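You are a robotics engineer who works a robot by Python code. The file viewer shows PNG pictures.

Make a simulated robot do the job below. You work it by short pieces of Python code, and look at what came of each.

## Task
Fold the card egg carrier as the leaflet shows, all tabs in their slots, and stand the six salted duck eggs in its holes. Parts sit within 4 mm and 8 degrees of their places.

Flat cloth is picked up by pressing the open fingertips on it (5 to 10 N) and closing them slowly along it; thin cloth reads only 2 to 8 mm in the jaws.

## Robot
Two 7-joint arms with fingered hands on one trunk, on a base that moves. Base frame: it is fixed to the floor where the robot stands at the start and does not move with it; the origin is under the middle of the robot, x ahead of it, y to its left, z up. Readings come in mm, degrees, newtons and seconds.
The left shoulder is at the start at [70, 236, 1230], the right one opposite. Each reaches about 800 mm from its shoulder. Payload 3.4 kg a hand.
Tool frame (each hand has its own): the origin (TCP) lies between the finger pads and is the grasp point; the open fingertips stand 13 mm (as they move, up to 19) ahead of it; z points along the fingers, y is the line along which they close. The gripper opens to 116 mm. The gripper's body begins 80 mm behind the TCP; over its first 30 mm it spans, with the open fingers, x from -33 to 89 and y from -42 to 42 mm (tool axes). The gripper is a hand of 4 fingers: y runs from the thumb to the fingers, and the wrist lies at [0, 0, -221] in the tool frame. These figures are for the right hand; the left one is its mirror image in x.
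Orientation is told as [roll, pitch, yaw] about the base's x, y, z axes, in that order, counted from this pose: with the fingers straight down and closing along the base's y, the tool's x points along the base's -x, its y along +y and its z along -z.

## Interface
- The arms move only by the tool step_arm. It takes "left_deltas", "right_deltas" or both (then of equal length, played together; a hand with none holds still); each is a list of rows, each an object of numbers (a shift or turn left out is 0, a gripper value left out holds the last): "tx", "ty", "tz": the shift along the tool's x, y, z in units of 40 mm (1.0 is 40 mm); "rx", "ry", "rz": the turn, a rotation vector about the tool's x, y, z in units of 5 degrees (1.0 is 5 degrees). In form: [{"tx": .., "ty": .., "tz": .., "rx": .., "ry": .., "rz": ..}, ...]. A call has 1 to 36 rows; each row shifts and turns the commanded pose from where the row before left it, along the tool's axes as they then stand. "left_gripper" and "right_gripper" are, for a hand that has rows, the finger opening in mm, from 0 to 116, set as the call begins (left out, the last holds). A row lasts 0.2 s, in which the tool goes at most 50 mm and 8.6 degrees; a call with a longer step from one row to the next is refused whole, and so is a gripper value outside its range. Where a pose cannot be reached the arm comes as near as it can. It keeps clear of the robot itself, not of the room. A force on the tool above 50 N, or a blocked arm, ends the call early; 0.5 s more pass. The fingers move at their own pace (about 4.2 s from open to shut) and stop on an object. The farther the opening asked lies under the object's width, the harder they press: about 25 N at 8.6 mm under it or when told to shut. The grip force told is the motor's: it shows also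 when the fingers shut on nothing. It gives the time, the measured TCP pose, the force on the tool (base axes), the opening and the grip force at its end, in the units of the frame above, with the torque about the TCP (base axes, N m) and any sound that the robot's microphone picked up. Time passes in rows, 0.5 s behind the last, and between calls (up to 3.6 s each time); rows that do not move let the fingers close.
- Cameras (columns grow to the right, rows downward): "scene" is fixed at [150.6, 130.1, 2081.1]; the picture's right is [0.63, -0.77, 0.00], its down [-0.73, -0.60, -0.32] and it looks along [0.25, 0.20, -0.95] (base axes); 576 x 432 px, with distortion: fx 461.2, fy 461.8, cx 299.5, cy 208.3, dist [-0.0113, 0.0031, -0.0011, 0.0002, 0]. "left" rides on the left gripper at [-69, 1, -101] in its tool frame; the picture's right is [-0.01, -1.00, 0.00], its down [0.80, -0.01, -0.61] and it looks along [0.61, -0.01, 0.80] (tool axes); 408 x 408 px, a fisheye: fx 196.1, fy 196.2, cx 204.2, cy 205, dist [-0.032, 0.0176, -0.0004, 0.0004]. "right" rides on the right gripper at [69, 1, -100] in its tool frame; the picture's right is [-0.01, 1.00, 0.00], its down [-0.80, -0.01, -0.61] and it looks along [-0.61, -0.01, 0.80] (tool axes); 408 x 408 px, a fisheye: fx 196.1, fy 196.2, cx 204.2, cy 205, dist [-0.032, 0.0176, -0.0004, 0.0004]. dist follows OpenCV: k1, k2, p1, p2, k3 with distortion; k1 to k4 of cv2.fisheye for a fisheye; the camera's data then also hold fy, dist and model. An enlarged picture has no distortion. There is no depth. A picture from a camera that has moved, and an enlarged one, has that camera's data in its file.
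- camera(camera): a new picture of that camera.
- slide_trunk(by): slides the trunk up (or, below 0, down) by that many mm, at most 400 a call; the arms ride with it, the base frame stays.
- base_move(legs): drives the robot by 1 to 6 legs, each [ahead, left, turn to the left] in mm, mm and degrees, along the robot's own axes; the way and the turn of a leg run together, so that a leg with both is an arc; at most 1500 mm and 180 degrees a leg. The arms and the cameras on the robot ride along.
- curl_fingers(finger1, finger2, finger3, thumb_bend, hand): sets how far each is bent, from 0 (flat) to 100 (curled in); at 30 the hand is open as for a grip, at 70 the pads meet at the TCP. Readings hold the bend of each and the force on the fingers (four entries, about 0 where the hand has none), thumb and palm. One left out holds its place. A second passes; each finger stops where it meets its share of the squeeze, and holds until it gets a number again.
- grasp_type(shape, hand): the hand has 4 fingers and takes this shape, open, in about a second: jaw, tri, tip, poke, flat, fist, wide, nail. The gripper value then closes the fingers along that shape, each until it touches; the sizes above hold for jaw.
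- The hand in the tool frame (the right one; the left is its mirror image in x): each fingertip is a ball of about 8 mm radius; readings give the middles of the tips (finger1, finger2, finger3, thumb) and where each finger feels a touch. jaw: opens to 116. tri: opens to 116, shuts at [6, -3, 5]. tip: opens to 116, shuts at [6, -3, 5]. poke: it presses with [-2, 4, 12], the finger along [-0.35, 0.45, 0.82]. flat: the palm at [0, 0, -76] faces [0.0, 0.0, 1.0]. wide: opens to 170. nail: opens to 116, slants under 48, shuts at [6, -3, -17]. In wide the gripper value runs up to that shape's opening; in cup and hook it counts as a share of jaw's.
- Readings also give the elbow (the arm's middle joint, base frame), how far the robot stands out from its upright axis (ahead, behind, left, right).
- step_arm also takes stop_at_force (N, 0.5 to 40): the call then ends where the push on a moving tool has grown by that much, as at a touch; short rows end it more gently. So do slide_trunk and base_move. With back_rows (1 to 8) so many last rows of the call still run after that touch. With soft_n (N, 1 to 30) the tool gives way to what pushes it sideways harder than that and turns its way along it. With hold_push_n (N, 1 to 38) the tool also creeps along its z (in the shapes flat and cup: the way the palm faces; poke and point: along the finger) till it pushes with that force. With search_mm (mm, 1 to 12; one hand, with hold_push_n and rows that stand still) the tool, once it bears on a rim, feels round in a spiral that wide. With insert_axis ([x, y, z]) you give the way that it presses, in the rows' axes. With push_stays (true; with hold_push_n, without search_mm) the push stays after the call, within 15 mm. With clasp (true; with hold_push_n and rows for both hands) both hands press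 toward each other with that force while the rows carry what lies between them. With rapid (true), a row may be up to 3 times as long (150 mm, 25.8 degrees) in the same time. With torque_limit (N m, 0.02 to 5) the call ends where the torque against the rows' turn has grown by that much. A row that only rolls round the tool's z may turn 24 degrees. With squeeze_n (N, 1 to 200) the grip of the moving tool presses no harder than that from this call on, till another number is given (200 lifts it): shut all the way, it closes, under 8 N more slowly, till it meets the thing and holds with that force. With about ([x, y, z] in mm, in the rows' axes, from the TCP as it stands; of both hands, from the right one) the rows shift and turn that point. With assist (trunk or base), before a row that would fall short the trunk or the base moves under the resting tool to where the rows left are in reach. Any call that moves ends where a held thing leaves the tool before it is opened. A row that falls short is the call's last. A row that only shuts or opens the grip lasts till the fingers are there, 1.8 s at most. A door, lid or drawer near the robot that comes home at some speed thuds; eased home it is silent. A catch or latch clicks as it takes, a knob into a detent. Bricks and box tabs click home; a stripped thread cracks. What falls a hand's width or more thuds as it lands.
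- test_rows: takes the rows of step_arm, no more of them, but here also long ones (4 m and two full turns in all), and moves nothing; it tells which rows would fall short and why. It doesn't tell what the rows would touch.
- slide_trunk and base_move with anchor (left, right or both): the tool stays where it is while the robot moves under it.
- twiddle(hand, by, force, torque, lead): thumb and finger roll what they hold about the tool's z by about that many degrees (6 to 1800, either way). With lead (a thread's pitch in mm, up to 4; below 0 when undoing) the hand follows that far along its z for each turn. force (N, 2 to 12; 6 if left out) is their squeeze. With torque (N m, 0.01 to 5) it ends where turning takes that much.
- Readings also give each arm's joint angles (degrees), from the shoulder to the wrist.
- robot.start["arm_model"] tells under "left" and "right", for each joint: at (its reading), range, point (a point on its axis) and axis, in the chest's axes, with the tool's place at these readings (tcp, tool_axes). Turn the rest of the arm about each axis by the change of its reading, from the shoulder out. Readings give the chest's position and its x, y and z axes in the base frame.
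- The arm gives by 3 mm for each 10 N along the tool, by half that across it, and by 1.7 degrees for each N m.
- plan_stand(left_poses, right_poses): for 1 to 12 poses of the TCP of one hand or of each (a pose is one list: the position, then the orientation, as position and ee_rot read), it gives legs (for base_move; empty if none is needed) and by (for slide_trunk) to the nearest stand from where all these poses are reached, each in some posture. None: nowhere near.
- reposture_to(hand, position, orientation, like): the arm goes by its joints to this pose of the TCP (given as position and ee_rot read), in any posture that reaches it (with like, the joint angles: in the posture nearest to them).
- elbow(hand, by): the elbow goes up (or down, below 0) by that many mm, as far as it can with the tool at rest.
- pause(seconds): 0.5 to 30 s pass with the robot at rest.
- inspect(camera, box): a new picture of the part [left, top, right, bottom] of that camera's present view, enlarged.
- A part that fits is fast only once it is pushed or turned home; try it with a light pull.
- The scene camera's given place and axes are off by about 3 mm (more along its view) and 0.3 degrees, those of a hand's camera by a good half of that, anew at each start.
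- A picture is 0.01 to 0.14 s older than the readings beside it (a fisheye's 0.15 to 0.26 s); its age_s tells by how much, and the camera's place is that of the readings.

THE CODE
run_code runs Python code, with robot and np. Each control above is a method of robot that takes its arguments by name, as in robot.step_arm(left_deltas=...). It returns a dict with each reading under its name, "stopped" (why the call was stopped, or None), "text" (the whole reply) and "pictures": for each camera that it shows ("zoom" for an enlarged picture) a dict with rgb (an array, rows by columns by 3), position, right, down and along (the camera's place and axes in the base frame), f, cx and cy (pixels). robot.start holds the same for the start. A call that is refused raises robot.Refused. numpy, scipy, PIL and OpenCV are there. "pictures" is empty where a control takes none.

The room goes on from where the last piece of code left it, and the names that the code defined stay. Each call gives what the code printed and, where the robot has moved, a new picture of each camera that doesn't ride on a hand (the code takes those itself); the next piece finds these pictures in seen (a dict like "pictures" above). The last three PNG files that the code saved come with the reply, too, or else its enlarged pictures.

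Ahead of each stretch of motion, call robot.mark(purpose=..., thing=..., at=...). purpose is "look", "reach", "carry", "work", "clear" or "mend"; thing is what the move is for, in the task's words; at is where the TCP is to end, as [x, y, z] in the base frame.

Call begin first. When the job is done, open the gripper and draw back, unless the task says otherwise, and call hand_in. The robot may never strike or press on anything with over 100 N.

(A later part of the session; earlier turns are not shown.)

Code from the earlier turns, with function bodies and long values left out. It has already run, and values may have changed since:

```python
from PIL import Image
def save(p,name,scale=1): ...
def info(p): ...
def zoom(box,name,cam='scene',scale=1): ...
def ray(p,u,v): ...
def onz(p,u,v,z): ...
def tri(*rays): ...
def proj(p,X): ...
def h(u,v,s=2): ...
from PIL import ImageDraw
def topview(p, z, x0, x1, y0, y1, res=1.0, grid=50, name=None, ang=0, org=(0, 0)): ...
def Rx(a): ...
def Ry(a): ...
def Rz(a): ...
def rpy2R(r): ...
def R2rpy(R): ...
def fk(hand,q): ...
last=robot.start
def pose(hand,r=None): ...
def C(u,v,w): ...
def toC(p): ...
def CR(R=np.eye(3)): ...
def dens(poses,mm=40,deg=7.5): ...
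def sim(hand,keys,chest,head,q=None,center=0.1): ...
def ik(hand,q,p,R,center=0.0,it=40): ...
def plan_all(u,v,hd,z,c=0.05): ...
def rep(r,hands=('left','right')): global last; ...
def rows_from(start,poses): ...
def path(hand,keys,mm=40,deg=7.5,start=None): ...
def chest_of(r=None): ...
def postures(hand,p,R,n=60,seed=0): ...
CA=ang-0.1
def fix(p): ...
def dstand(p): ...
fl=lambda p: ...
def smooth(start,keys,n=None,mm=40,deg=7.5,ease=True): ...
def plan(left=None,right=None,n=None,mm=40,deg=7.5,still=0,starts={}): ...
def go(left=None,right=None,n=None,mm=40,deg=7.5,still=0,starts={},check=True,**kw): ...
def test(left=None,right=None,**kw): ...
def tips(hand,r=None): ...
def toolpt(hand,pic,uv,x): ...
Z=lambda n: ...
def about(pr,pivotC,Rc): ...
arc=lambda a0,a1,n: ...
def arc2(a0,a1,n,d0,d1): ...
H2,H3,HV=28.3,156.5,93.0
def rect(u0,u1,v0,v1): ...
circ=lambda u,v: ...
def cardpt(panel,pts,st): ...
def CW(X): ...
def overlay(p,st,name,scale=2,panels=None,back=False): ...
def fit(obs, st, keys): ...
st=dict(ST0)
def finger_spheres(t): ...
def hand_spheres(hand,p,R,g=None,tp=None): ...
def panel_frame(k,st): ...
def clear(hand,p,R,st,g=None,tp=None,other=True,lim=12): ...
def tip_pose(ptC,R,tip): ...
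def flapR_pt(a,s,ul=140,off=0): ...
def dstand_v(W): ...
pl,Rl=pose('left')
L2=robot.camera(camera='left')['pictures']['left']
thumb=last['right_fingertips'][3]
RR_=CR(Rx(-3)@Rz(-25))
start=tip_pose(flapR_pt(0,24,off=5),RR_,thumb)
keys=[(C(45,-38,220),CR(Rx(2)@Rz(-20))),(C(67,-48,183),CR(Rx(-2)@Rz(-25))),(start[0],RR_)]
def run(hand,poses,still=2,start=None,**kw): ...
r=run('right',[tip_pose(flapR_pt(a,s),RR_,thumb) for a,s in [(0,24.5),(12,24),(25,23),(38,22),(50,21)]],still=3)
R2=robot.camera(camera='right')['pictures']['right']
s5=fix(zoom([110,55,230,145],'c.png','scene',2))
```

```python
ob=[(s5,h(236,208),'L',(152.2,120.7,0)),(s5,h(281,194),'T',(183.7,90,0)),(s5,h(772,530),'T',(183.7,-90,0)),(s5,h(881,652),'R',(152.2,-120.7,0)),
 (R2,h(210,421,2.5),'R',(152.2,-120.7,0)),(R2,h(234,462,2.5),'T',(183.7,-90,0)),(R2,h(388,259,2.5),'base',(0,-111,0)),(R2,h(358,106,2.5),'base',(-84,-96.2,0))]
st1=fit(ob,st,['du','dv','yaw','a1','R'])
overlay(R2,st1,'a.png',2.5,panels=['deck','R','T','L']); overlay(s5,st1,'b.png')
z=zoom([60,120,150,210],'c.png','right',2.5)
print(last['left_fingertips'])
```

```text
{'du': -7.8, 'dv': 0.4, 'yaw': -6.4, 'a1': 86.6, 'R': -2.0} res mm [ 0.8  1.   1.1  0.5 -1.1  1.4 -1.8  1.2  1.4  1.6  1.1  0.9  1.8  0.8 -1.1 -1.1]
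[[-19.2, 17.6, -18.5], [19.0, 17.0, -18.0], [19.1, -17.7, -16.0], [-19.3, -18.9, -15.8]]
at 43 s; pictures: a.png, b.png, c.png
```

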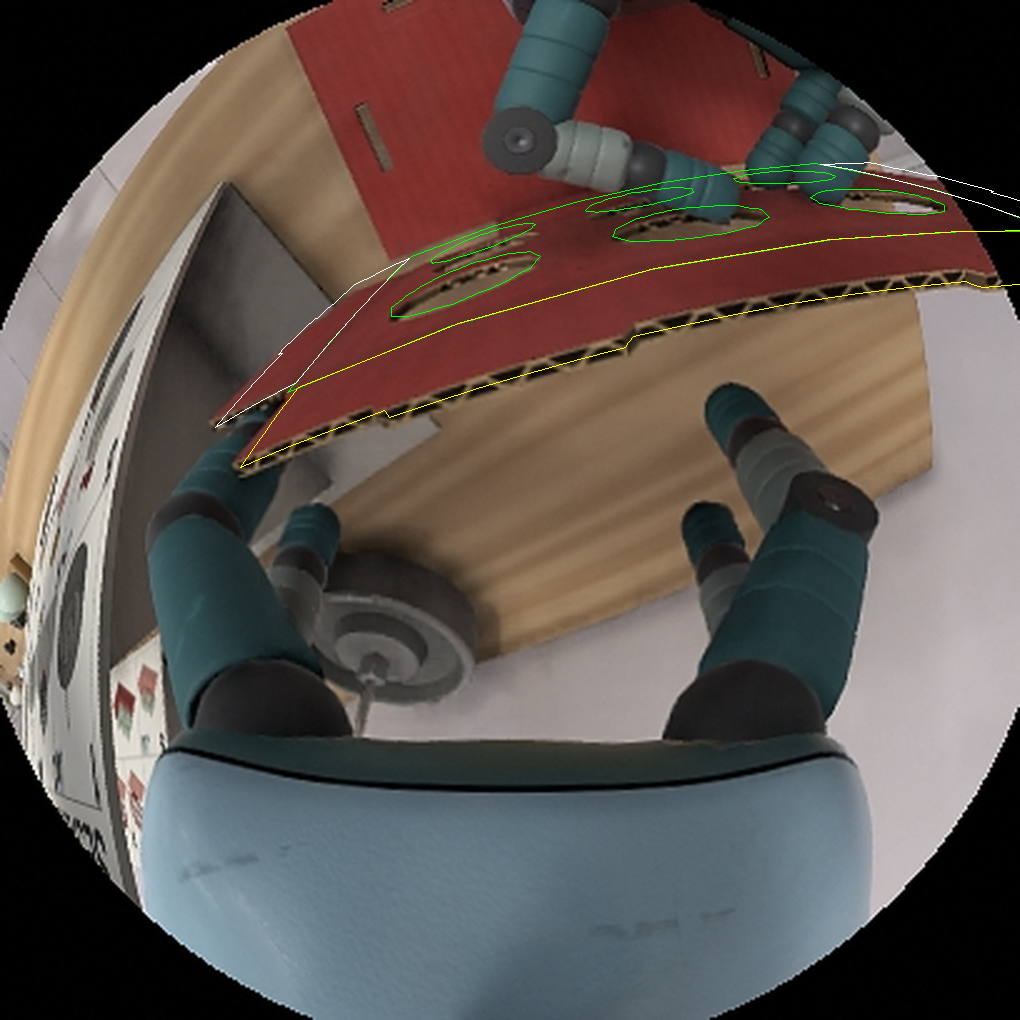

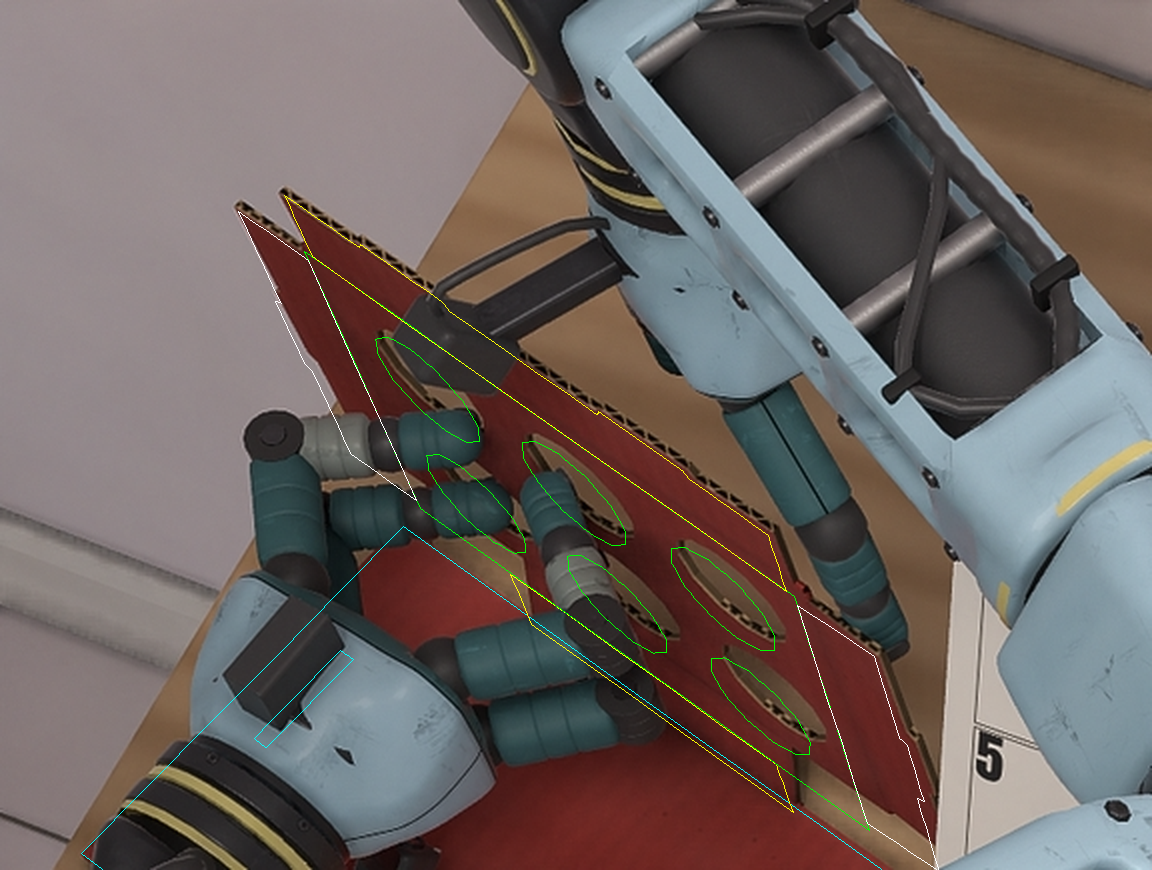

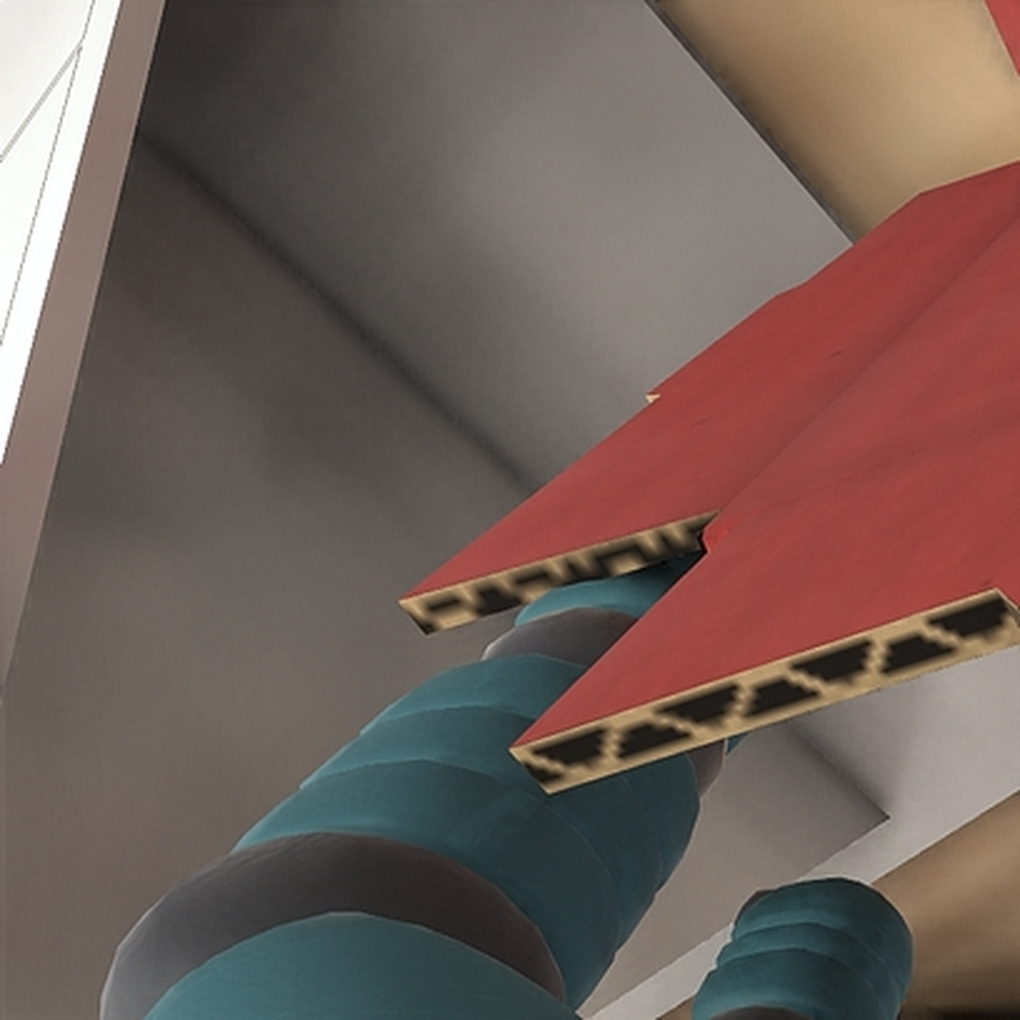

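```python
pl,Rl=pose('left')
robot.mark(purpose='work',thing='press the card egg carrier onto the table',at=fl(pl+[0,0,-2.5]))
r=run('left',[(pl+[0,0,-1.5],Rl),(pl+[0,0,-3],Rl)],still=3,squeeze_n=22); print(r['left_fingertips'])
```

```text
t 44.0 stopped: None
left C [12.8 25.  93.3] base [465.8 868.7 945.3] rpyC [ -8.3  88.1 170.9] F_C [-2.4  3.  11.9] M [0.04, 0.08, -0.3] grip 18.8 21.7 ff [22.7, 28.3, 29.1, 0.1, 22.9, 0.1] q [13.8, 22.4, -79.0, 85.2, -82.3, -60.7, 25.4]
right C [ 40.1 -66.1 142.8] base [506.1 782.6 994.8] rpyC [ -2.5  -1.4 -24.7] F_C [ 3.  -0.7 -1.5] M [0.05, -0.01, 0.19] grip 98.0 0.0 ff [0.1, 0.0, 0.0, 0.1, 2.9, 0.0] q [50.5, 22.9, -64.8, 92.5, 52.9, -100.2, 5.4]
  * left_mean force [-1.95, 1.59, 12.54]
  * left_touch [[-14.1, 16.3, -9.5], [14.0, 14.8, -10.3], [13.1, -16.4, -8.2], [-14.4, -16.6, -7.1]]
  * right_mean force [3.02, -0.39, -0.22]
  * right_touch [None, None, None, [26.3, -59.6, -1.8]]
  * left joints allow a turn about the tool's z of [200.0, -140.0]
[[-19.2, 17.6, -18.5], [19.0, 17.0, -18.0], [19.1, -17.7, -16.0], [-19.3, -18.9, -15.8]]
at 44 s; pictures: scene
```

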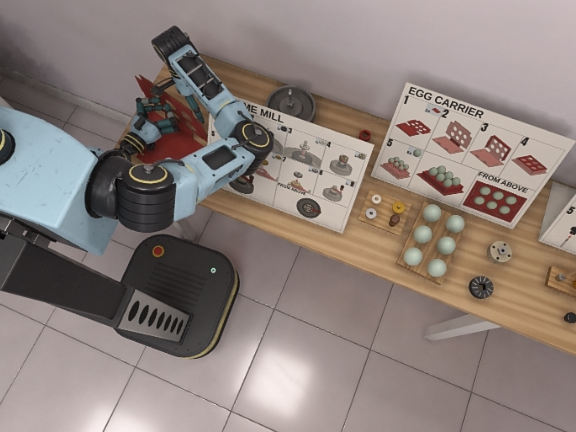

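```python
st=dict(st1,R=0.0); st['du']+=0.7; st['dv']-=1.0
o,A=panel_frame('deck',st); print((C(*tips('right')[3])-o)@A)
pr,Rr=pose('right')
robot.mark(purpose='work',thing='fold the right flap of the card egg carrier',at=fl(tip_pose(flapR_pt(95,20),RR_,thumb)[0]))
dC=lambda u,v,w: Rz(CA)@np.array([u,v,w],float)
r=run('right',[(pr+dC(-3,-2.5,0),Rr),(pr+dC(-7,-3.5,0),Rr),(pr+dC(-11,-3.5,0),Rr)],still=3); print(r['left_fingertips'],tips('right')[3])
z=zoom([50,90,190,230],'a.png','right',2.5)
s5=fix(zoom([110,55,230,145],'c.png','scene',2))
```

```text
[ 142.5 -109.6  -10.8]
t 45.8 stopped: None
left C [12.2 25.2 92.8] base [465.2 868.8 944.8] rpyC [ -7.8  88.6 170.9] F_C [-5.9  0.7 10.4] M [0.03, -0.11, -0.51] grip 18.9 21.9 ff [24.3, 31.4, 30.8, 0.0, 22.8, 0.1] q [13.9, 22.6, -79.4, 85.0, -82.9, -60.7, 26.1]
right C [ 30.4 -68.6 143. ] base [496.9 778.7 995. ] rpyC [ -2.6  -1.4 -24.6] F_C [6.6 1.3 0.2] M [0.05, -0.03, 0.21] grip 99.4 0.1 ff [0.1, 0.0, 0.0, 0.1, 5.5, 0.0] q [49.6, 23.8, -64.8, 95.3, 52.7, -100.8, 6.9]
  * left_mean force [-5.48, -0.31, 10.58]
  * left_touch [[-13.1, 15.4, -8.1], [14.2, 14.4, -9.9], [14.3, -17.1, -8.2], [-14.7, -17.5, -7.5]]
  * right_mean force [5.69, 2.01, -0.16]
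  * right_touch [None, None, None, [25.1, -58.0, 0.2]]
  * right joints allow a turn about the tool's z of [180.0, -190.0]
[[-19.2, 17.6, -18.5], [18.5, 17.3, -19.3], [18.0, -18.7, -16.9], [-18.9, -18.8, -14.5]] [  -9.9 -112.1  140.1]
at 46 s; pictures: scene, a.png, c.png
```

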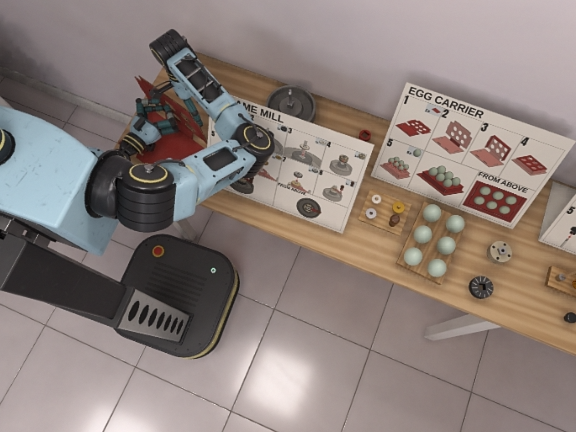

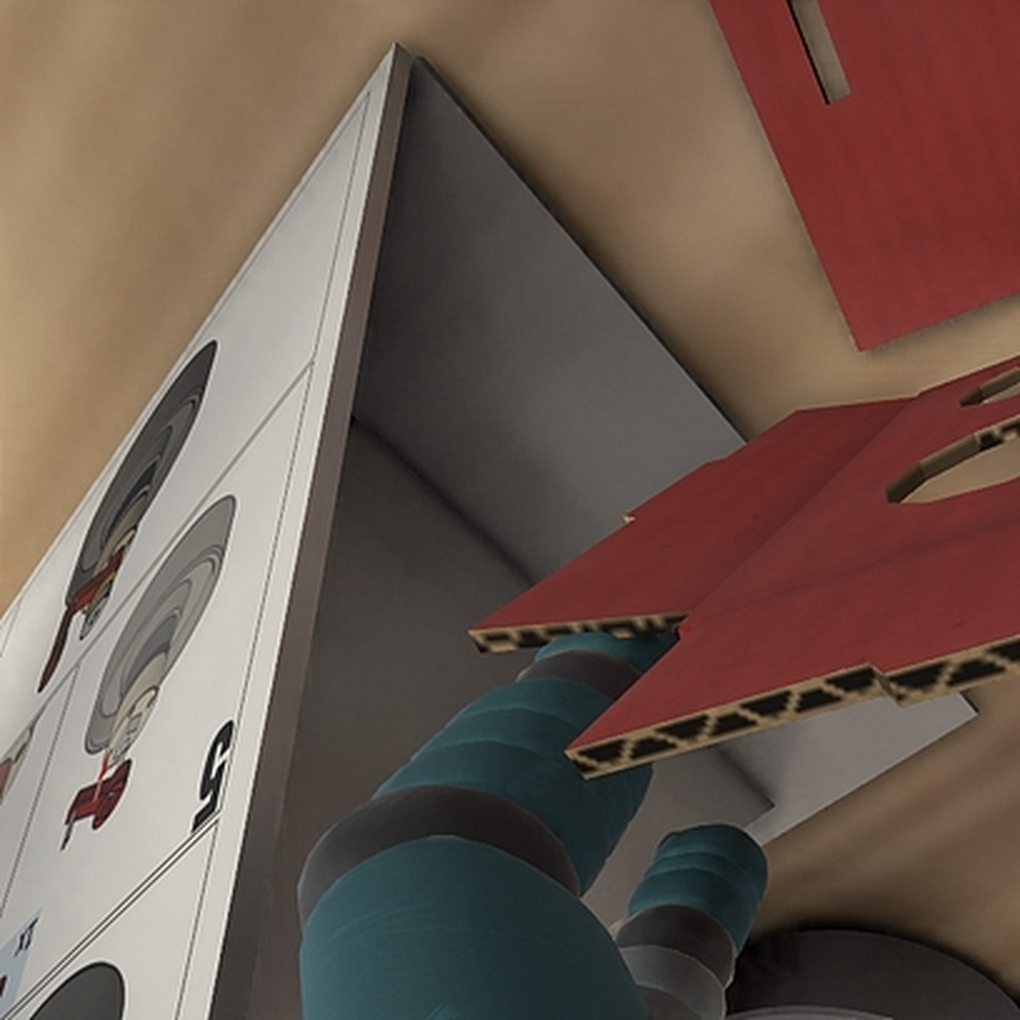

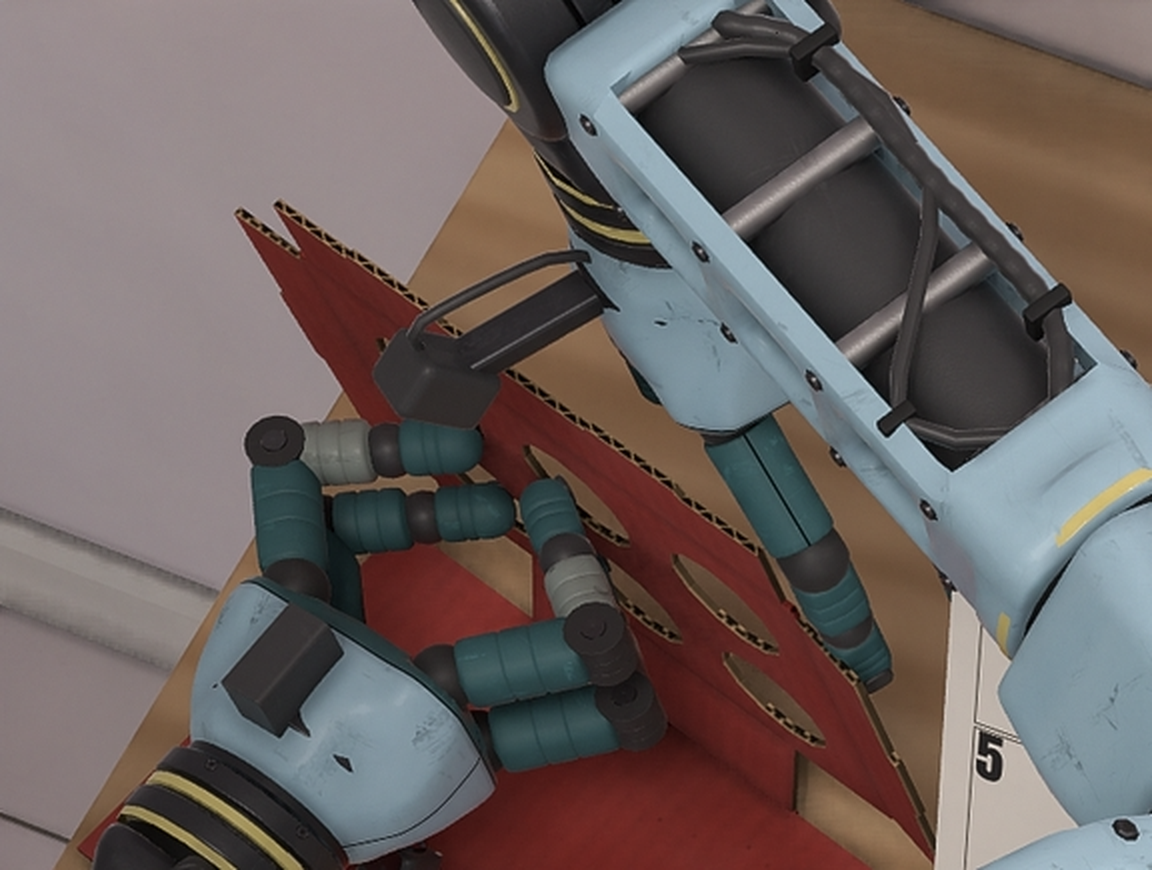

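```python
R2=robot.camera(camera='right')['pictures']['right']
ob=[(s5,h(235,214),'L',(152.2,120.7,0)),(s5,h(274,207),'T',(183.7,90,0)),(s5,h(753,554),'T',(183.7,-90,0)),(s5,h(857,686),'R',(152.2,-120.7,0)),
 (z,h(468,631,2.5),'R',(152.2,-120.7,0)),(z,h(688,612,2.5),'R',(152.2,-93,0)),(z,h(795,410,2.5),'R',(33.3,-120.7,0)),(z,h(564,752,2.5),'T',(183.7,-90,0)),(z,h(863,351,2.5),'base',(0,-111,0)),(z,h(829,104,2.5),'base',(-44.8,-96.2,0))]
st1=fit(ob,st,['du','dv','dw','yaw','a1','R'])
overlay(z,st1,'a.png',2.5,panels=['deck','R','T','base'])
im=Image.fromarray(R2['rgb']).resize((1224,1224),Image.LANCZOS); d=ImageDraw.Draw(im)
def drawball(d,pic,X,scale,rad=8,col='yellow'):
    v=X-pic['position']; v/=np.linalg.norm(v); a=np.cross(v,[0.3,0.5,0.1]); a/=np.linalg.norm(a); b=np.cross(v,a)
    uv=(proj(pic,np.array([X+rad*(np.cos(t)*a+np.sin(t)*b) for t in np.linspace(0,2*np.pi,30)]))+.5)*scale-.5
    d.line([tuple(x) for x in uv],fill=col)
for t in list(tips('right'))+list(tips('left')): drawball(d,R2,C(*t),3)
im.save('b.png')
im=Image.fromarray(s5['rgb']).resize((1152,870),Image.LANCZOS); d=ImageDraw.Draw(im)
for t in list(tips('right'))+list(tips('left')): drawball(d,s5,C(*t),2)
im.save('c.png')
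o,A=panel_frame('R',st1); print((C(*tips('right')[3])-o)@A)
```

```text
{'du': -5.5, 'dv': -0.8, 'dw': 1.2, 'yaw': -7.5, 'a1': 89.2, 'R': 0.9} res mm [ 0.   0.7  0.7 -0.5 -0.5  0.3 -0.  -2.5  1.2  2.9 -0.6 -2.8 -2.2 -3.7 -0.3 -0.8  0.2  1.9  0.5  1. ]
[ 140.3 -110.8   -9.7]
at 46 s; pictures: a.png, b.png, c.png
```

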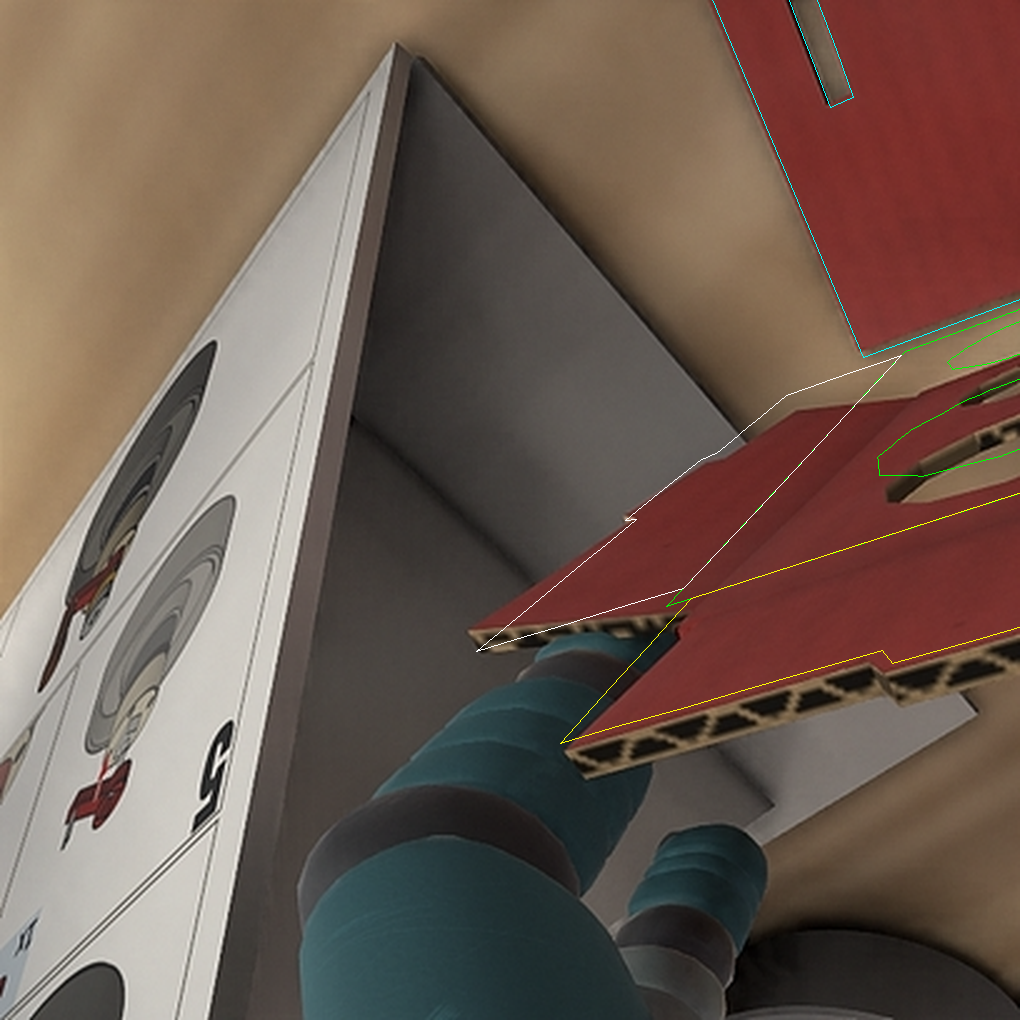

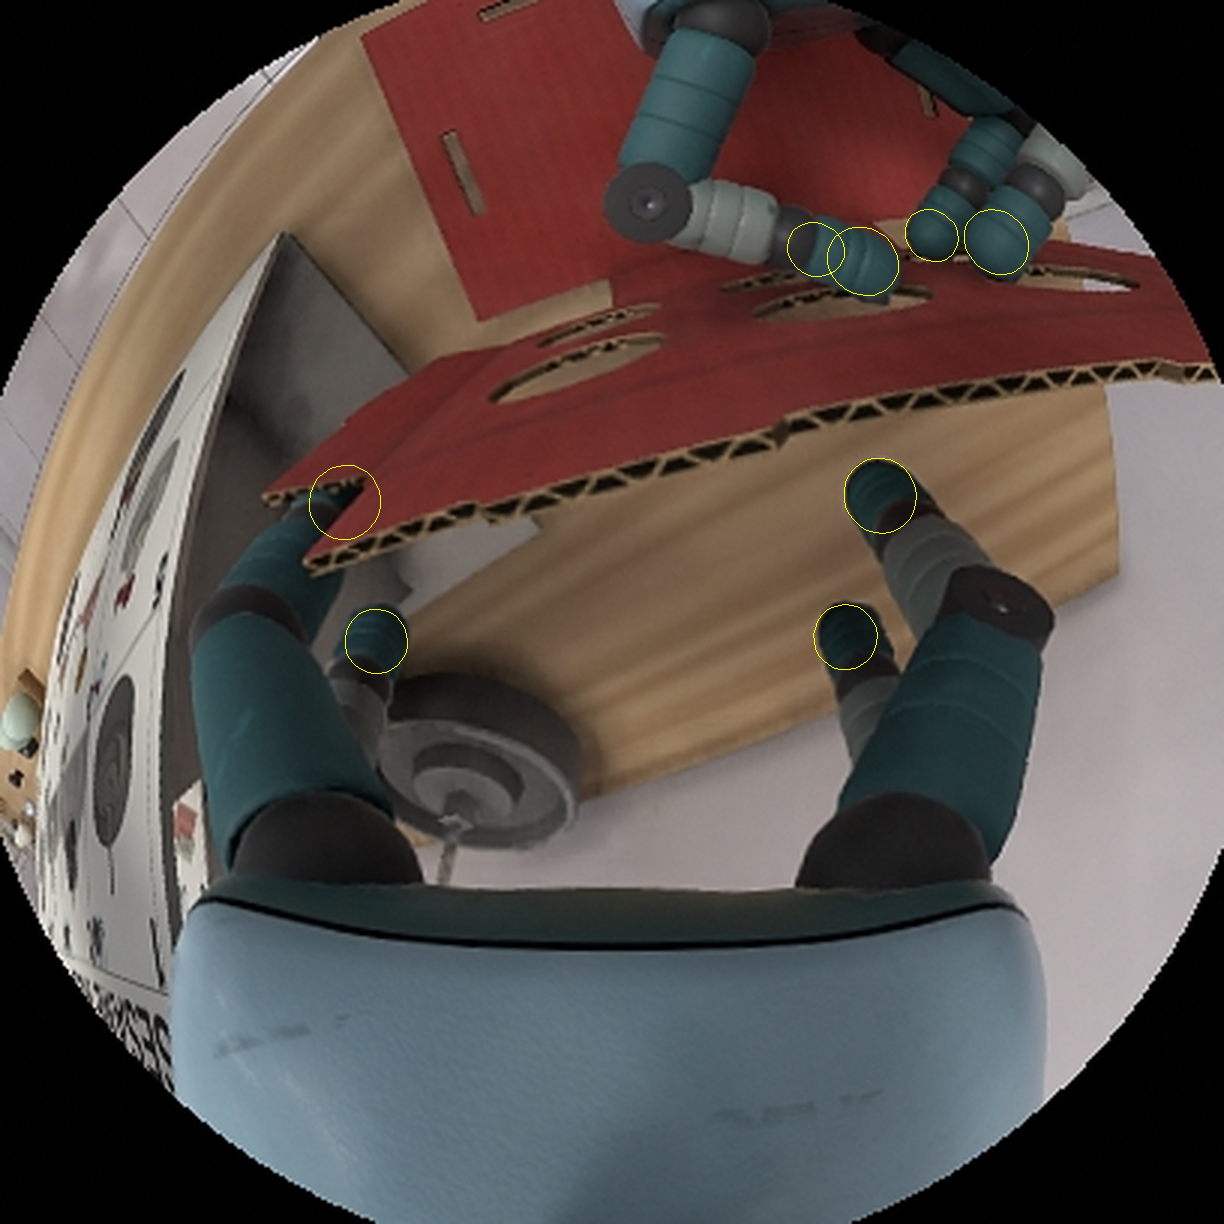

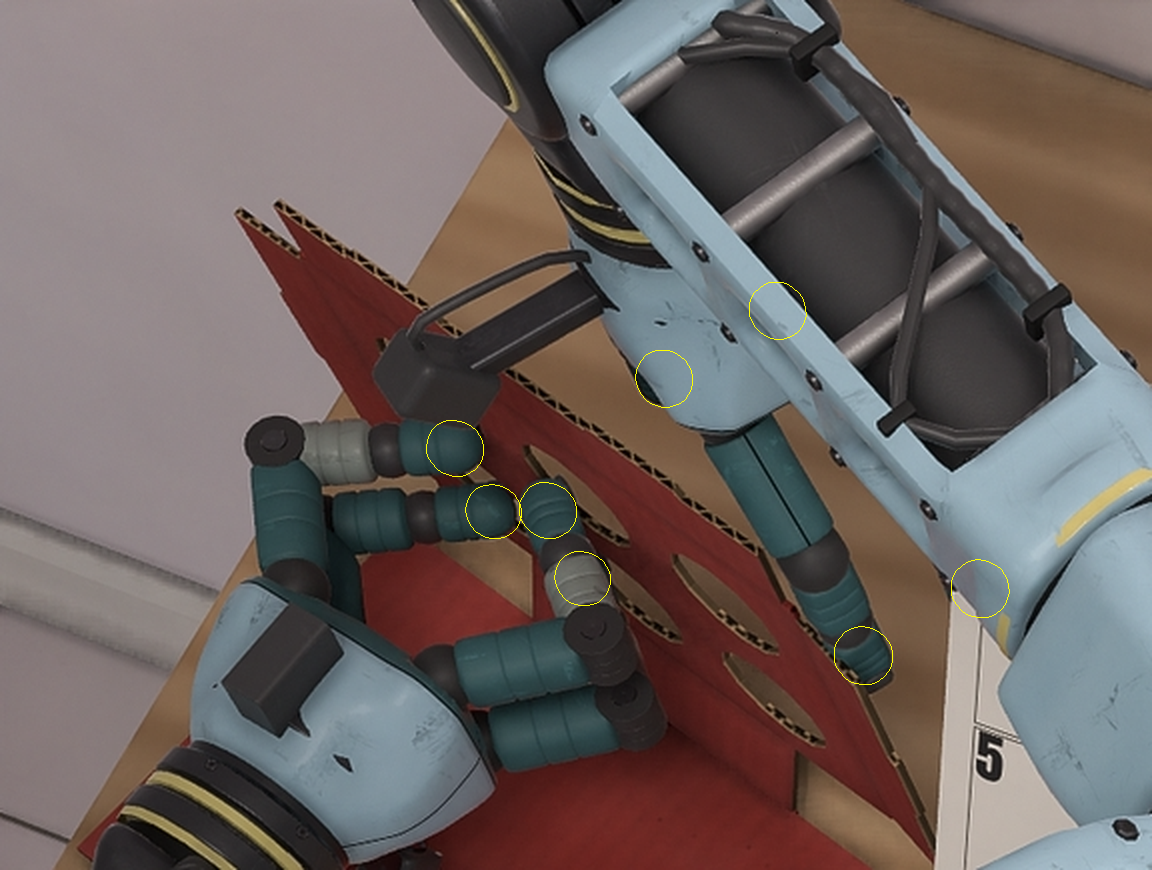

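```python
ob2=ob+[(z,h(917,396,2.5),'deck',(29,-93,0)),(s5,h(795,752),'wall',(H2,-55,0)),(s5,h(793,808),'base',(0,-55,0))]
st1=fit(ob2,dict(st,a1=80,a2=10,R=12),['du','dv','dw','yaw','a1','a2','R'])
overlay(z,st1,'a.png',2.5,panels=['deck','R','T','base']); overlay(s5,st1,'b.png')
o,A=panel_frame('R',st1); print((C(*tips('right')[3])-o)@A)
```

```text
{'du': -7.3, 'dv': -0.8, 'dw': 2.6, 'yaw': -7.1, 'a1': 71.0, 'a2': 20.8, 'R': 10.0} res mm [ 0.6  0.6  0.4  0.3  0.2  0.  -1.6 -1.   0.   0.4  0.8 -0.7  0.3  0.2  0.1 -0.3 -1.   1.2 -1.4 -0.4  0.7 -1.8  0.1 -1.3  1.1 -0.5]
[ 140.1 -109.6   -9.6]
at 46 s; pictures: a.png, b.png
```

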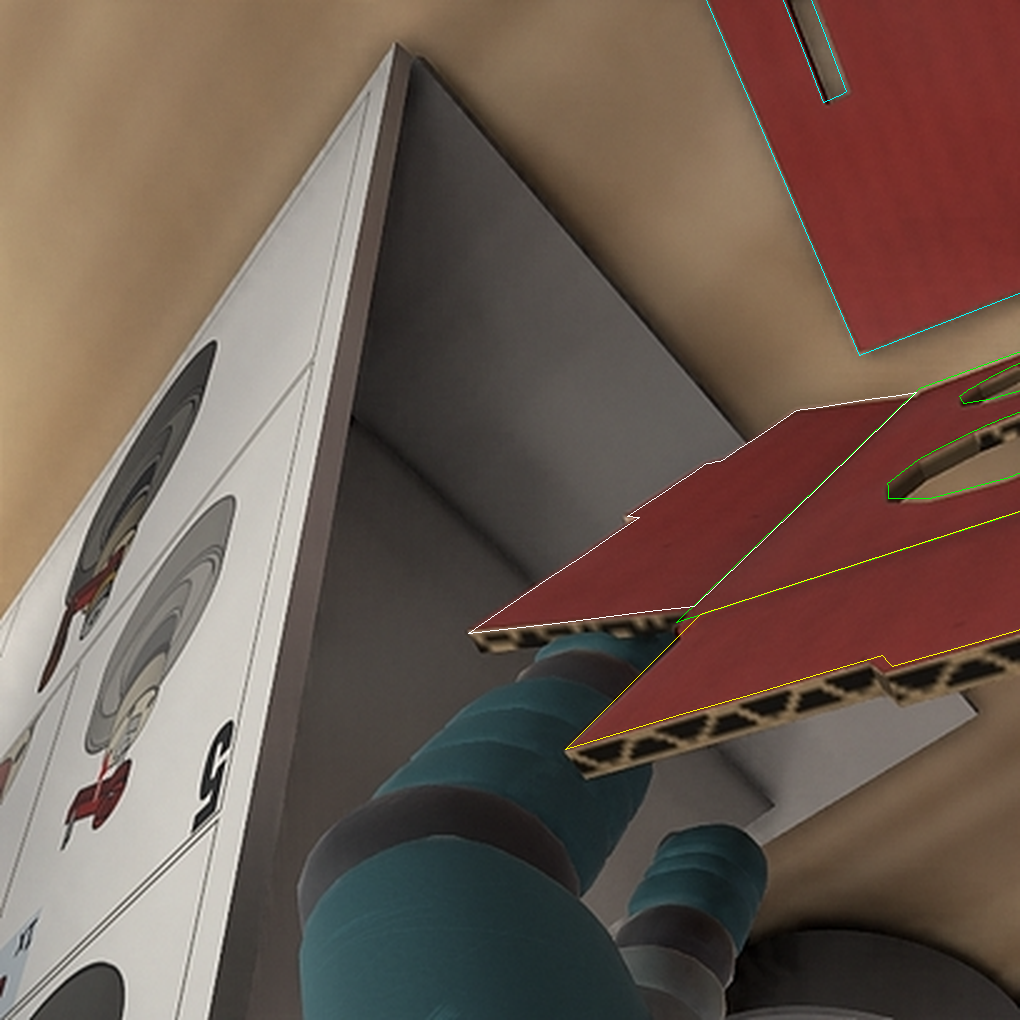

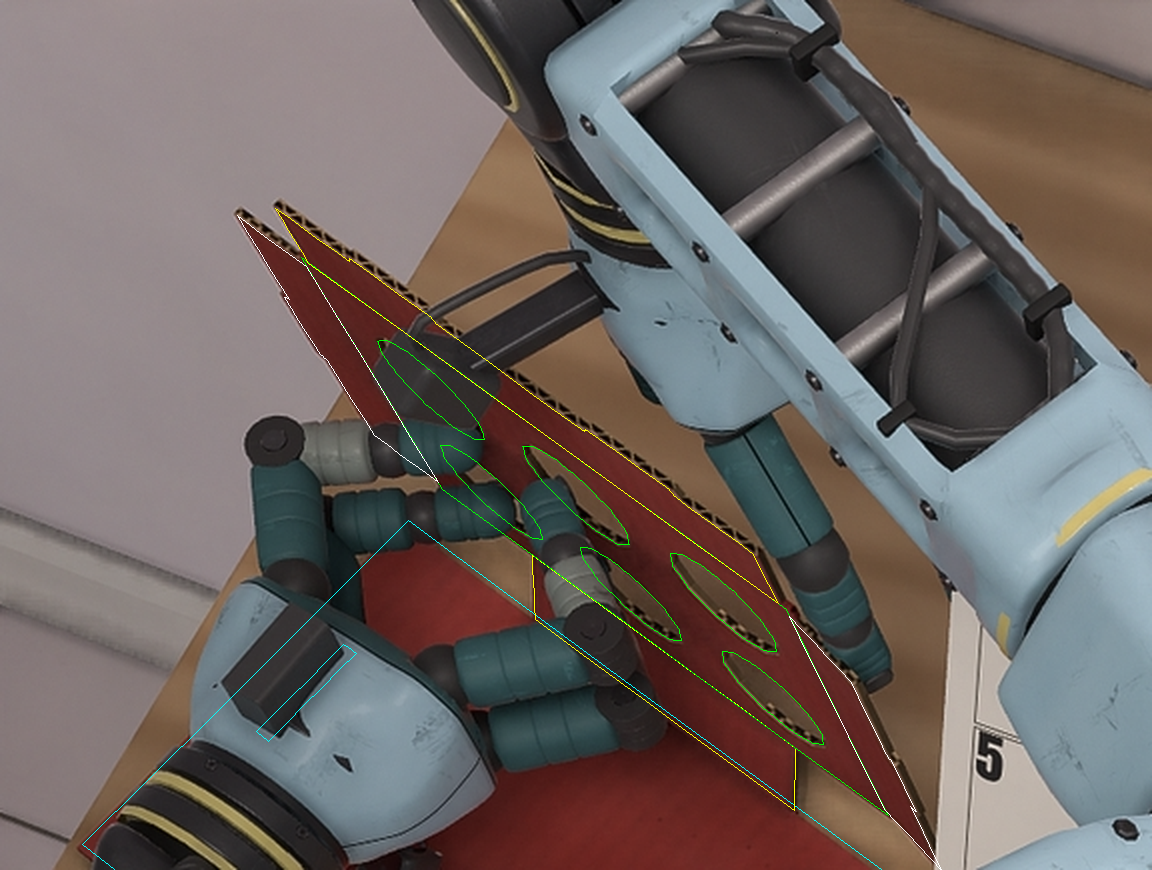

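```python
HW=0.0
st=fit(ob2,st1,['du','dv','dw','yaw','a1','a2','R'])
pr,Rr=pose('right'); thumb=[19.1,-58,5]
th_now=np.array(last['right_fingertips'][3]); print(th_now)
pts_=[flapR_pt(10,17.5,off=3),flapR_pt(8,22,off=5),flapR_pt(6,26.5,off=4),flapR_pt(10,26.5),flapR_pt(22,25.5),flapR_pt(34,24.5),flapR_pt(46,23),flapR_pt(58,22)]
ps=[tip_pose(q,Rr,thumb) for q in pts_]
for p,R in ps: print(toC(p),clear('right',p,R,st,tp=last['right_fingertips']).get('stand'))
r=run('right',ps,still=3); print(r['left_fingertips'],tips('right')[3])
z=zoom([50,90,190,230],'a.png','right',2.5)
s5=fix(zoom([110,55,230,145],'c.png','scene',2))
```

```text
{'du': -7.4, 'dv': -0.8, 'dw': 1.2, 'yaw': -7.0, 'a1': 73.1, 'a2': 18.7, 'R': 10.4} res mm [ 0.5  0.6  0.3  0.3  0.2 -0.1 -1.6 -0.9 -0.3  0.4  0.7 -0.5  0.1  0.3  0.1 -0.1 -0.6  0.8 -0.9 -0.4  0.8 -1.5  0.3 -1.2  1.3  0.3]
[ 18.6 -56.2   5. ]
[ 35.2 -69.4 143. ] (19.5, 'f2p')
[ 36.6 -74.  143.1] (18.1, 'f2p')
[ 35.5 -77.8 143.1] (15.6, 'f2p')
[ 29.7 -77.1 142.9] (11.5, 'f2p')
[ 24.2 -76.1 142.7] (8.3, 'f2p')
[ 19.2 -74.1 142.6] (6.8, 'f2p')
[ 15.3 -70.9 142.4] (7.9, 'f2p')
[ 11.9 -67.5 142.3] (10.2, 'f2p')
t 48.4 stopped: None
left C [14.  28.  89.6] base [466.5 871.8 941.6] rpyC [ -8.4  88.  171.2] F_C [-1.7  1.1  0.6] M [0.03, 0.0, -0.02] grip 0.0 21.4 ff [0.0, 0.1, 0.0, 0.0, 0.0, 0.0] q [13.7, 22.0, -79.0, 84.5, -82.3, -61.1, 25.6]
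right C [ 10.1 -68.  143.3] base [476.7 776.3 995.3] rpyC [ -2.7  -1.3 -25. ] F_C [ 0.9 -1.  -0.6] M [0.03, 0.01, -0.07] grip 98.2 0.1 ff [0.8, 0.1, 0.0, 0.0, 0.1, 0.1] q [47.9, 24.6, -65.1, 99.9, 52.3, -102.2, 10.5]
  * left_mean force [-1.27, 0.51, 1.09]
  * right_mean force [0.54, -0.45, -0.05]
  * right_touch [[26.9, 55.1, -41.0], None, None, None]
  * right joints allow a turn about the tool's z of [170.0, -190.0]
[[-18.7, 6.4, -18.4], [19.1, 6.6, -17.9], [19.1, -2.4, -22.2], [-20.0, -3.9, -20.8]] [ -31.  -113.2  142.3]
at 48 s; pictures: scene, a.png, c.png
```

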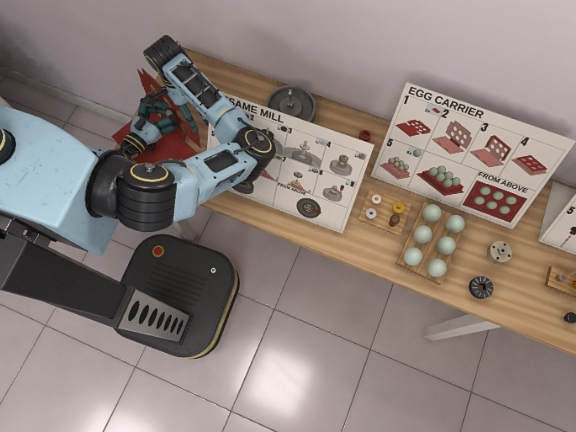

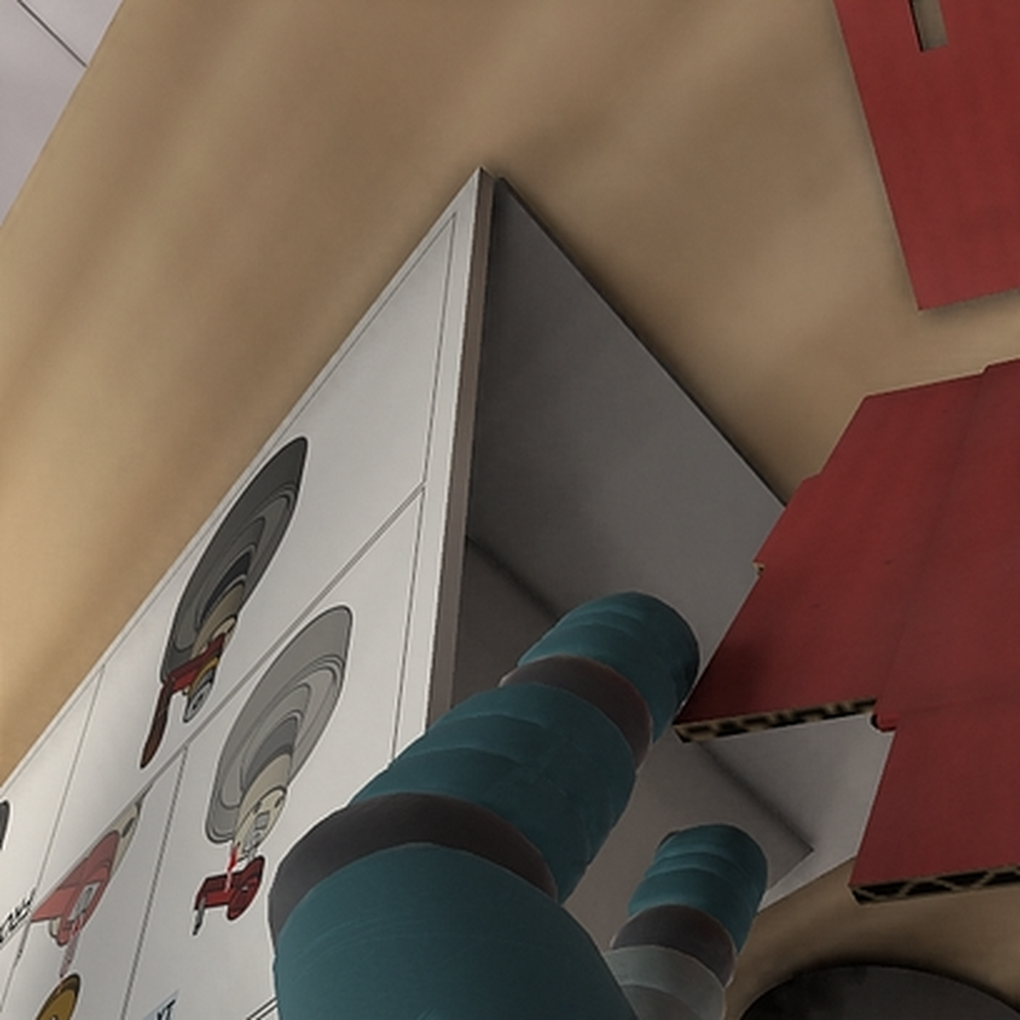

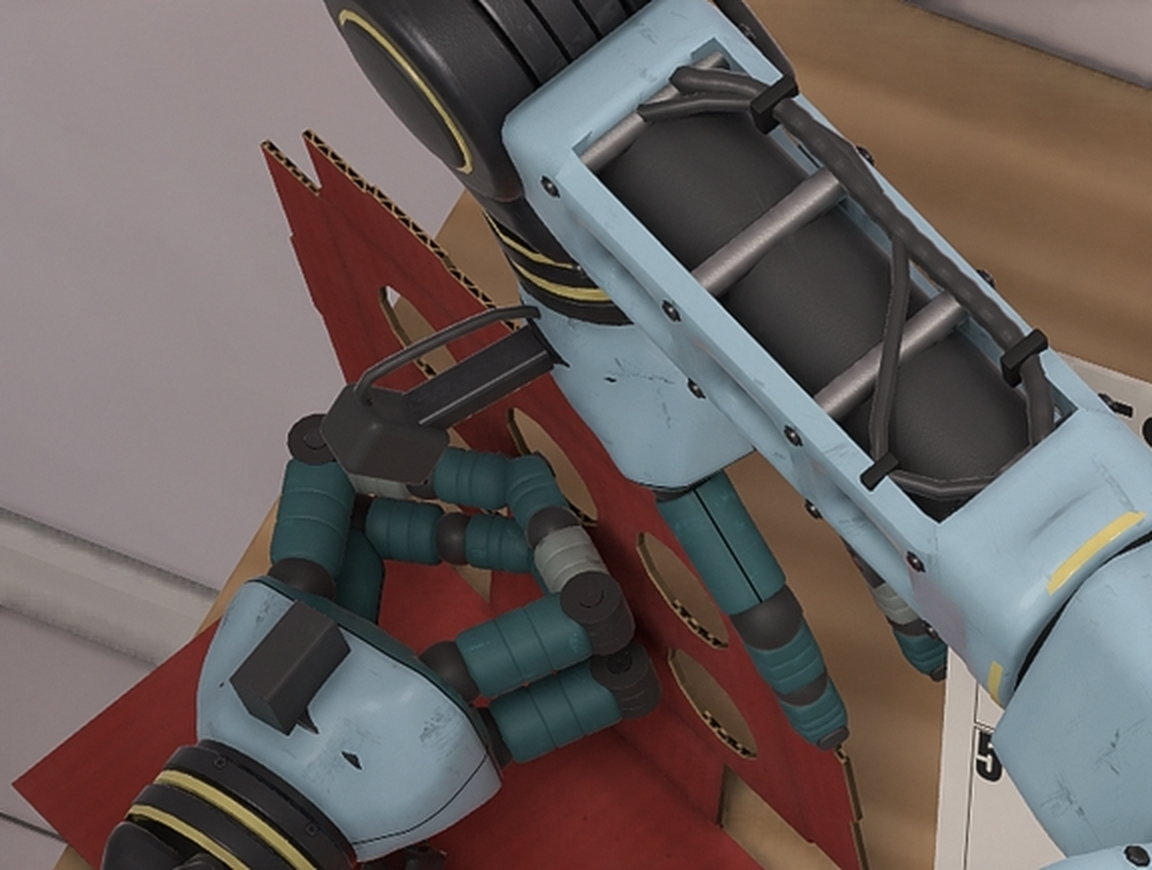

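```python
R2=robot.camera(camera='right')['pictures']['right']; save(R2,'a.png',2.5)
L2=robot.camera(camera='left')['pictures']['left']; save(L2,'b.png',2.5)
ob=[(s5,h(261,147),'L',(152.2,120.7,0)),(s5,h(303,136),'T',(183.7,90,0)),(s5,h(13,784),'base',(-145.3,111,0)),(s5,h(724,764),'wall',(H2,-55,0)),(s5,h(718,823),'base',(0,-55,0)),
 (z,h(673,724,2.5),'R',(152.2,-120.7,0)),(z,h(877,696,2.5),'R',(152.2,-93,0)),(z,h(866,397,2.5),'R',(33.3,-120.7,0)),(z,h(848,884,2.5),'T',(183.7,-90,0)),(z,h(920,310,2.5),'base',(0,-111,0)),(z,h(920,51,2.5),'base',(-44.8,-96.2,0)),(z,h(986,365,2.5),'deck',(29,-93,0))]
st=fit(ob,st,['du','dv','dw','yaw','a1','a2','R','T'])
overlay(s5,st,'c.png')
```

```text
{'du': -18.2, 'dv': 16.4, 'dw': 0.8, 'yaw': -14.5, 'a1': 68.8, 'a2': 15.2, 'R': 0.8, 'T': -0.6} res mm [ 0.3  0.4 -0.1  0.6  0.4 -0.5 -1.1  0.3 -0.8  1.1 -0.6  0.2  0.5 -0.1 -0.3  0.2  0.   0.6 -0.   0.8  0.4 -0.4  0.7  0.6]
at 48 s; pictures: a.png, b.png, c.png
```

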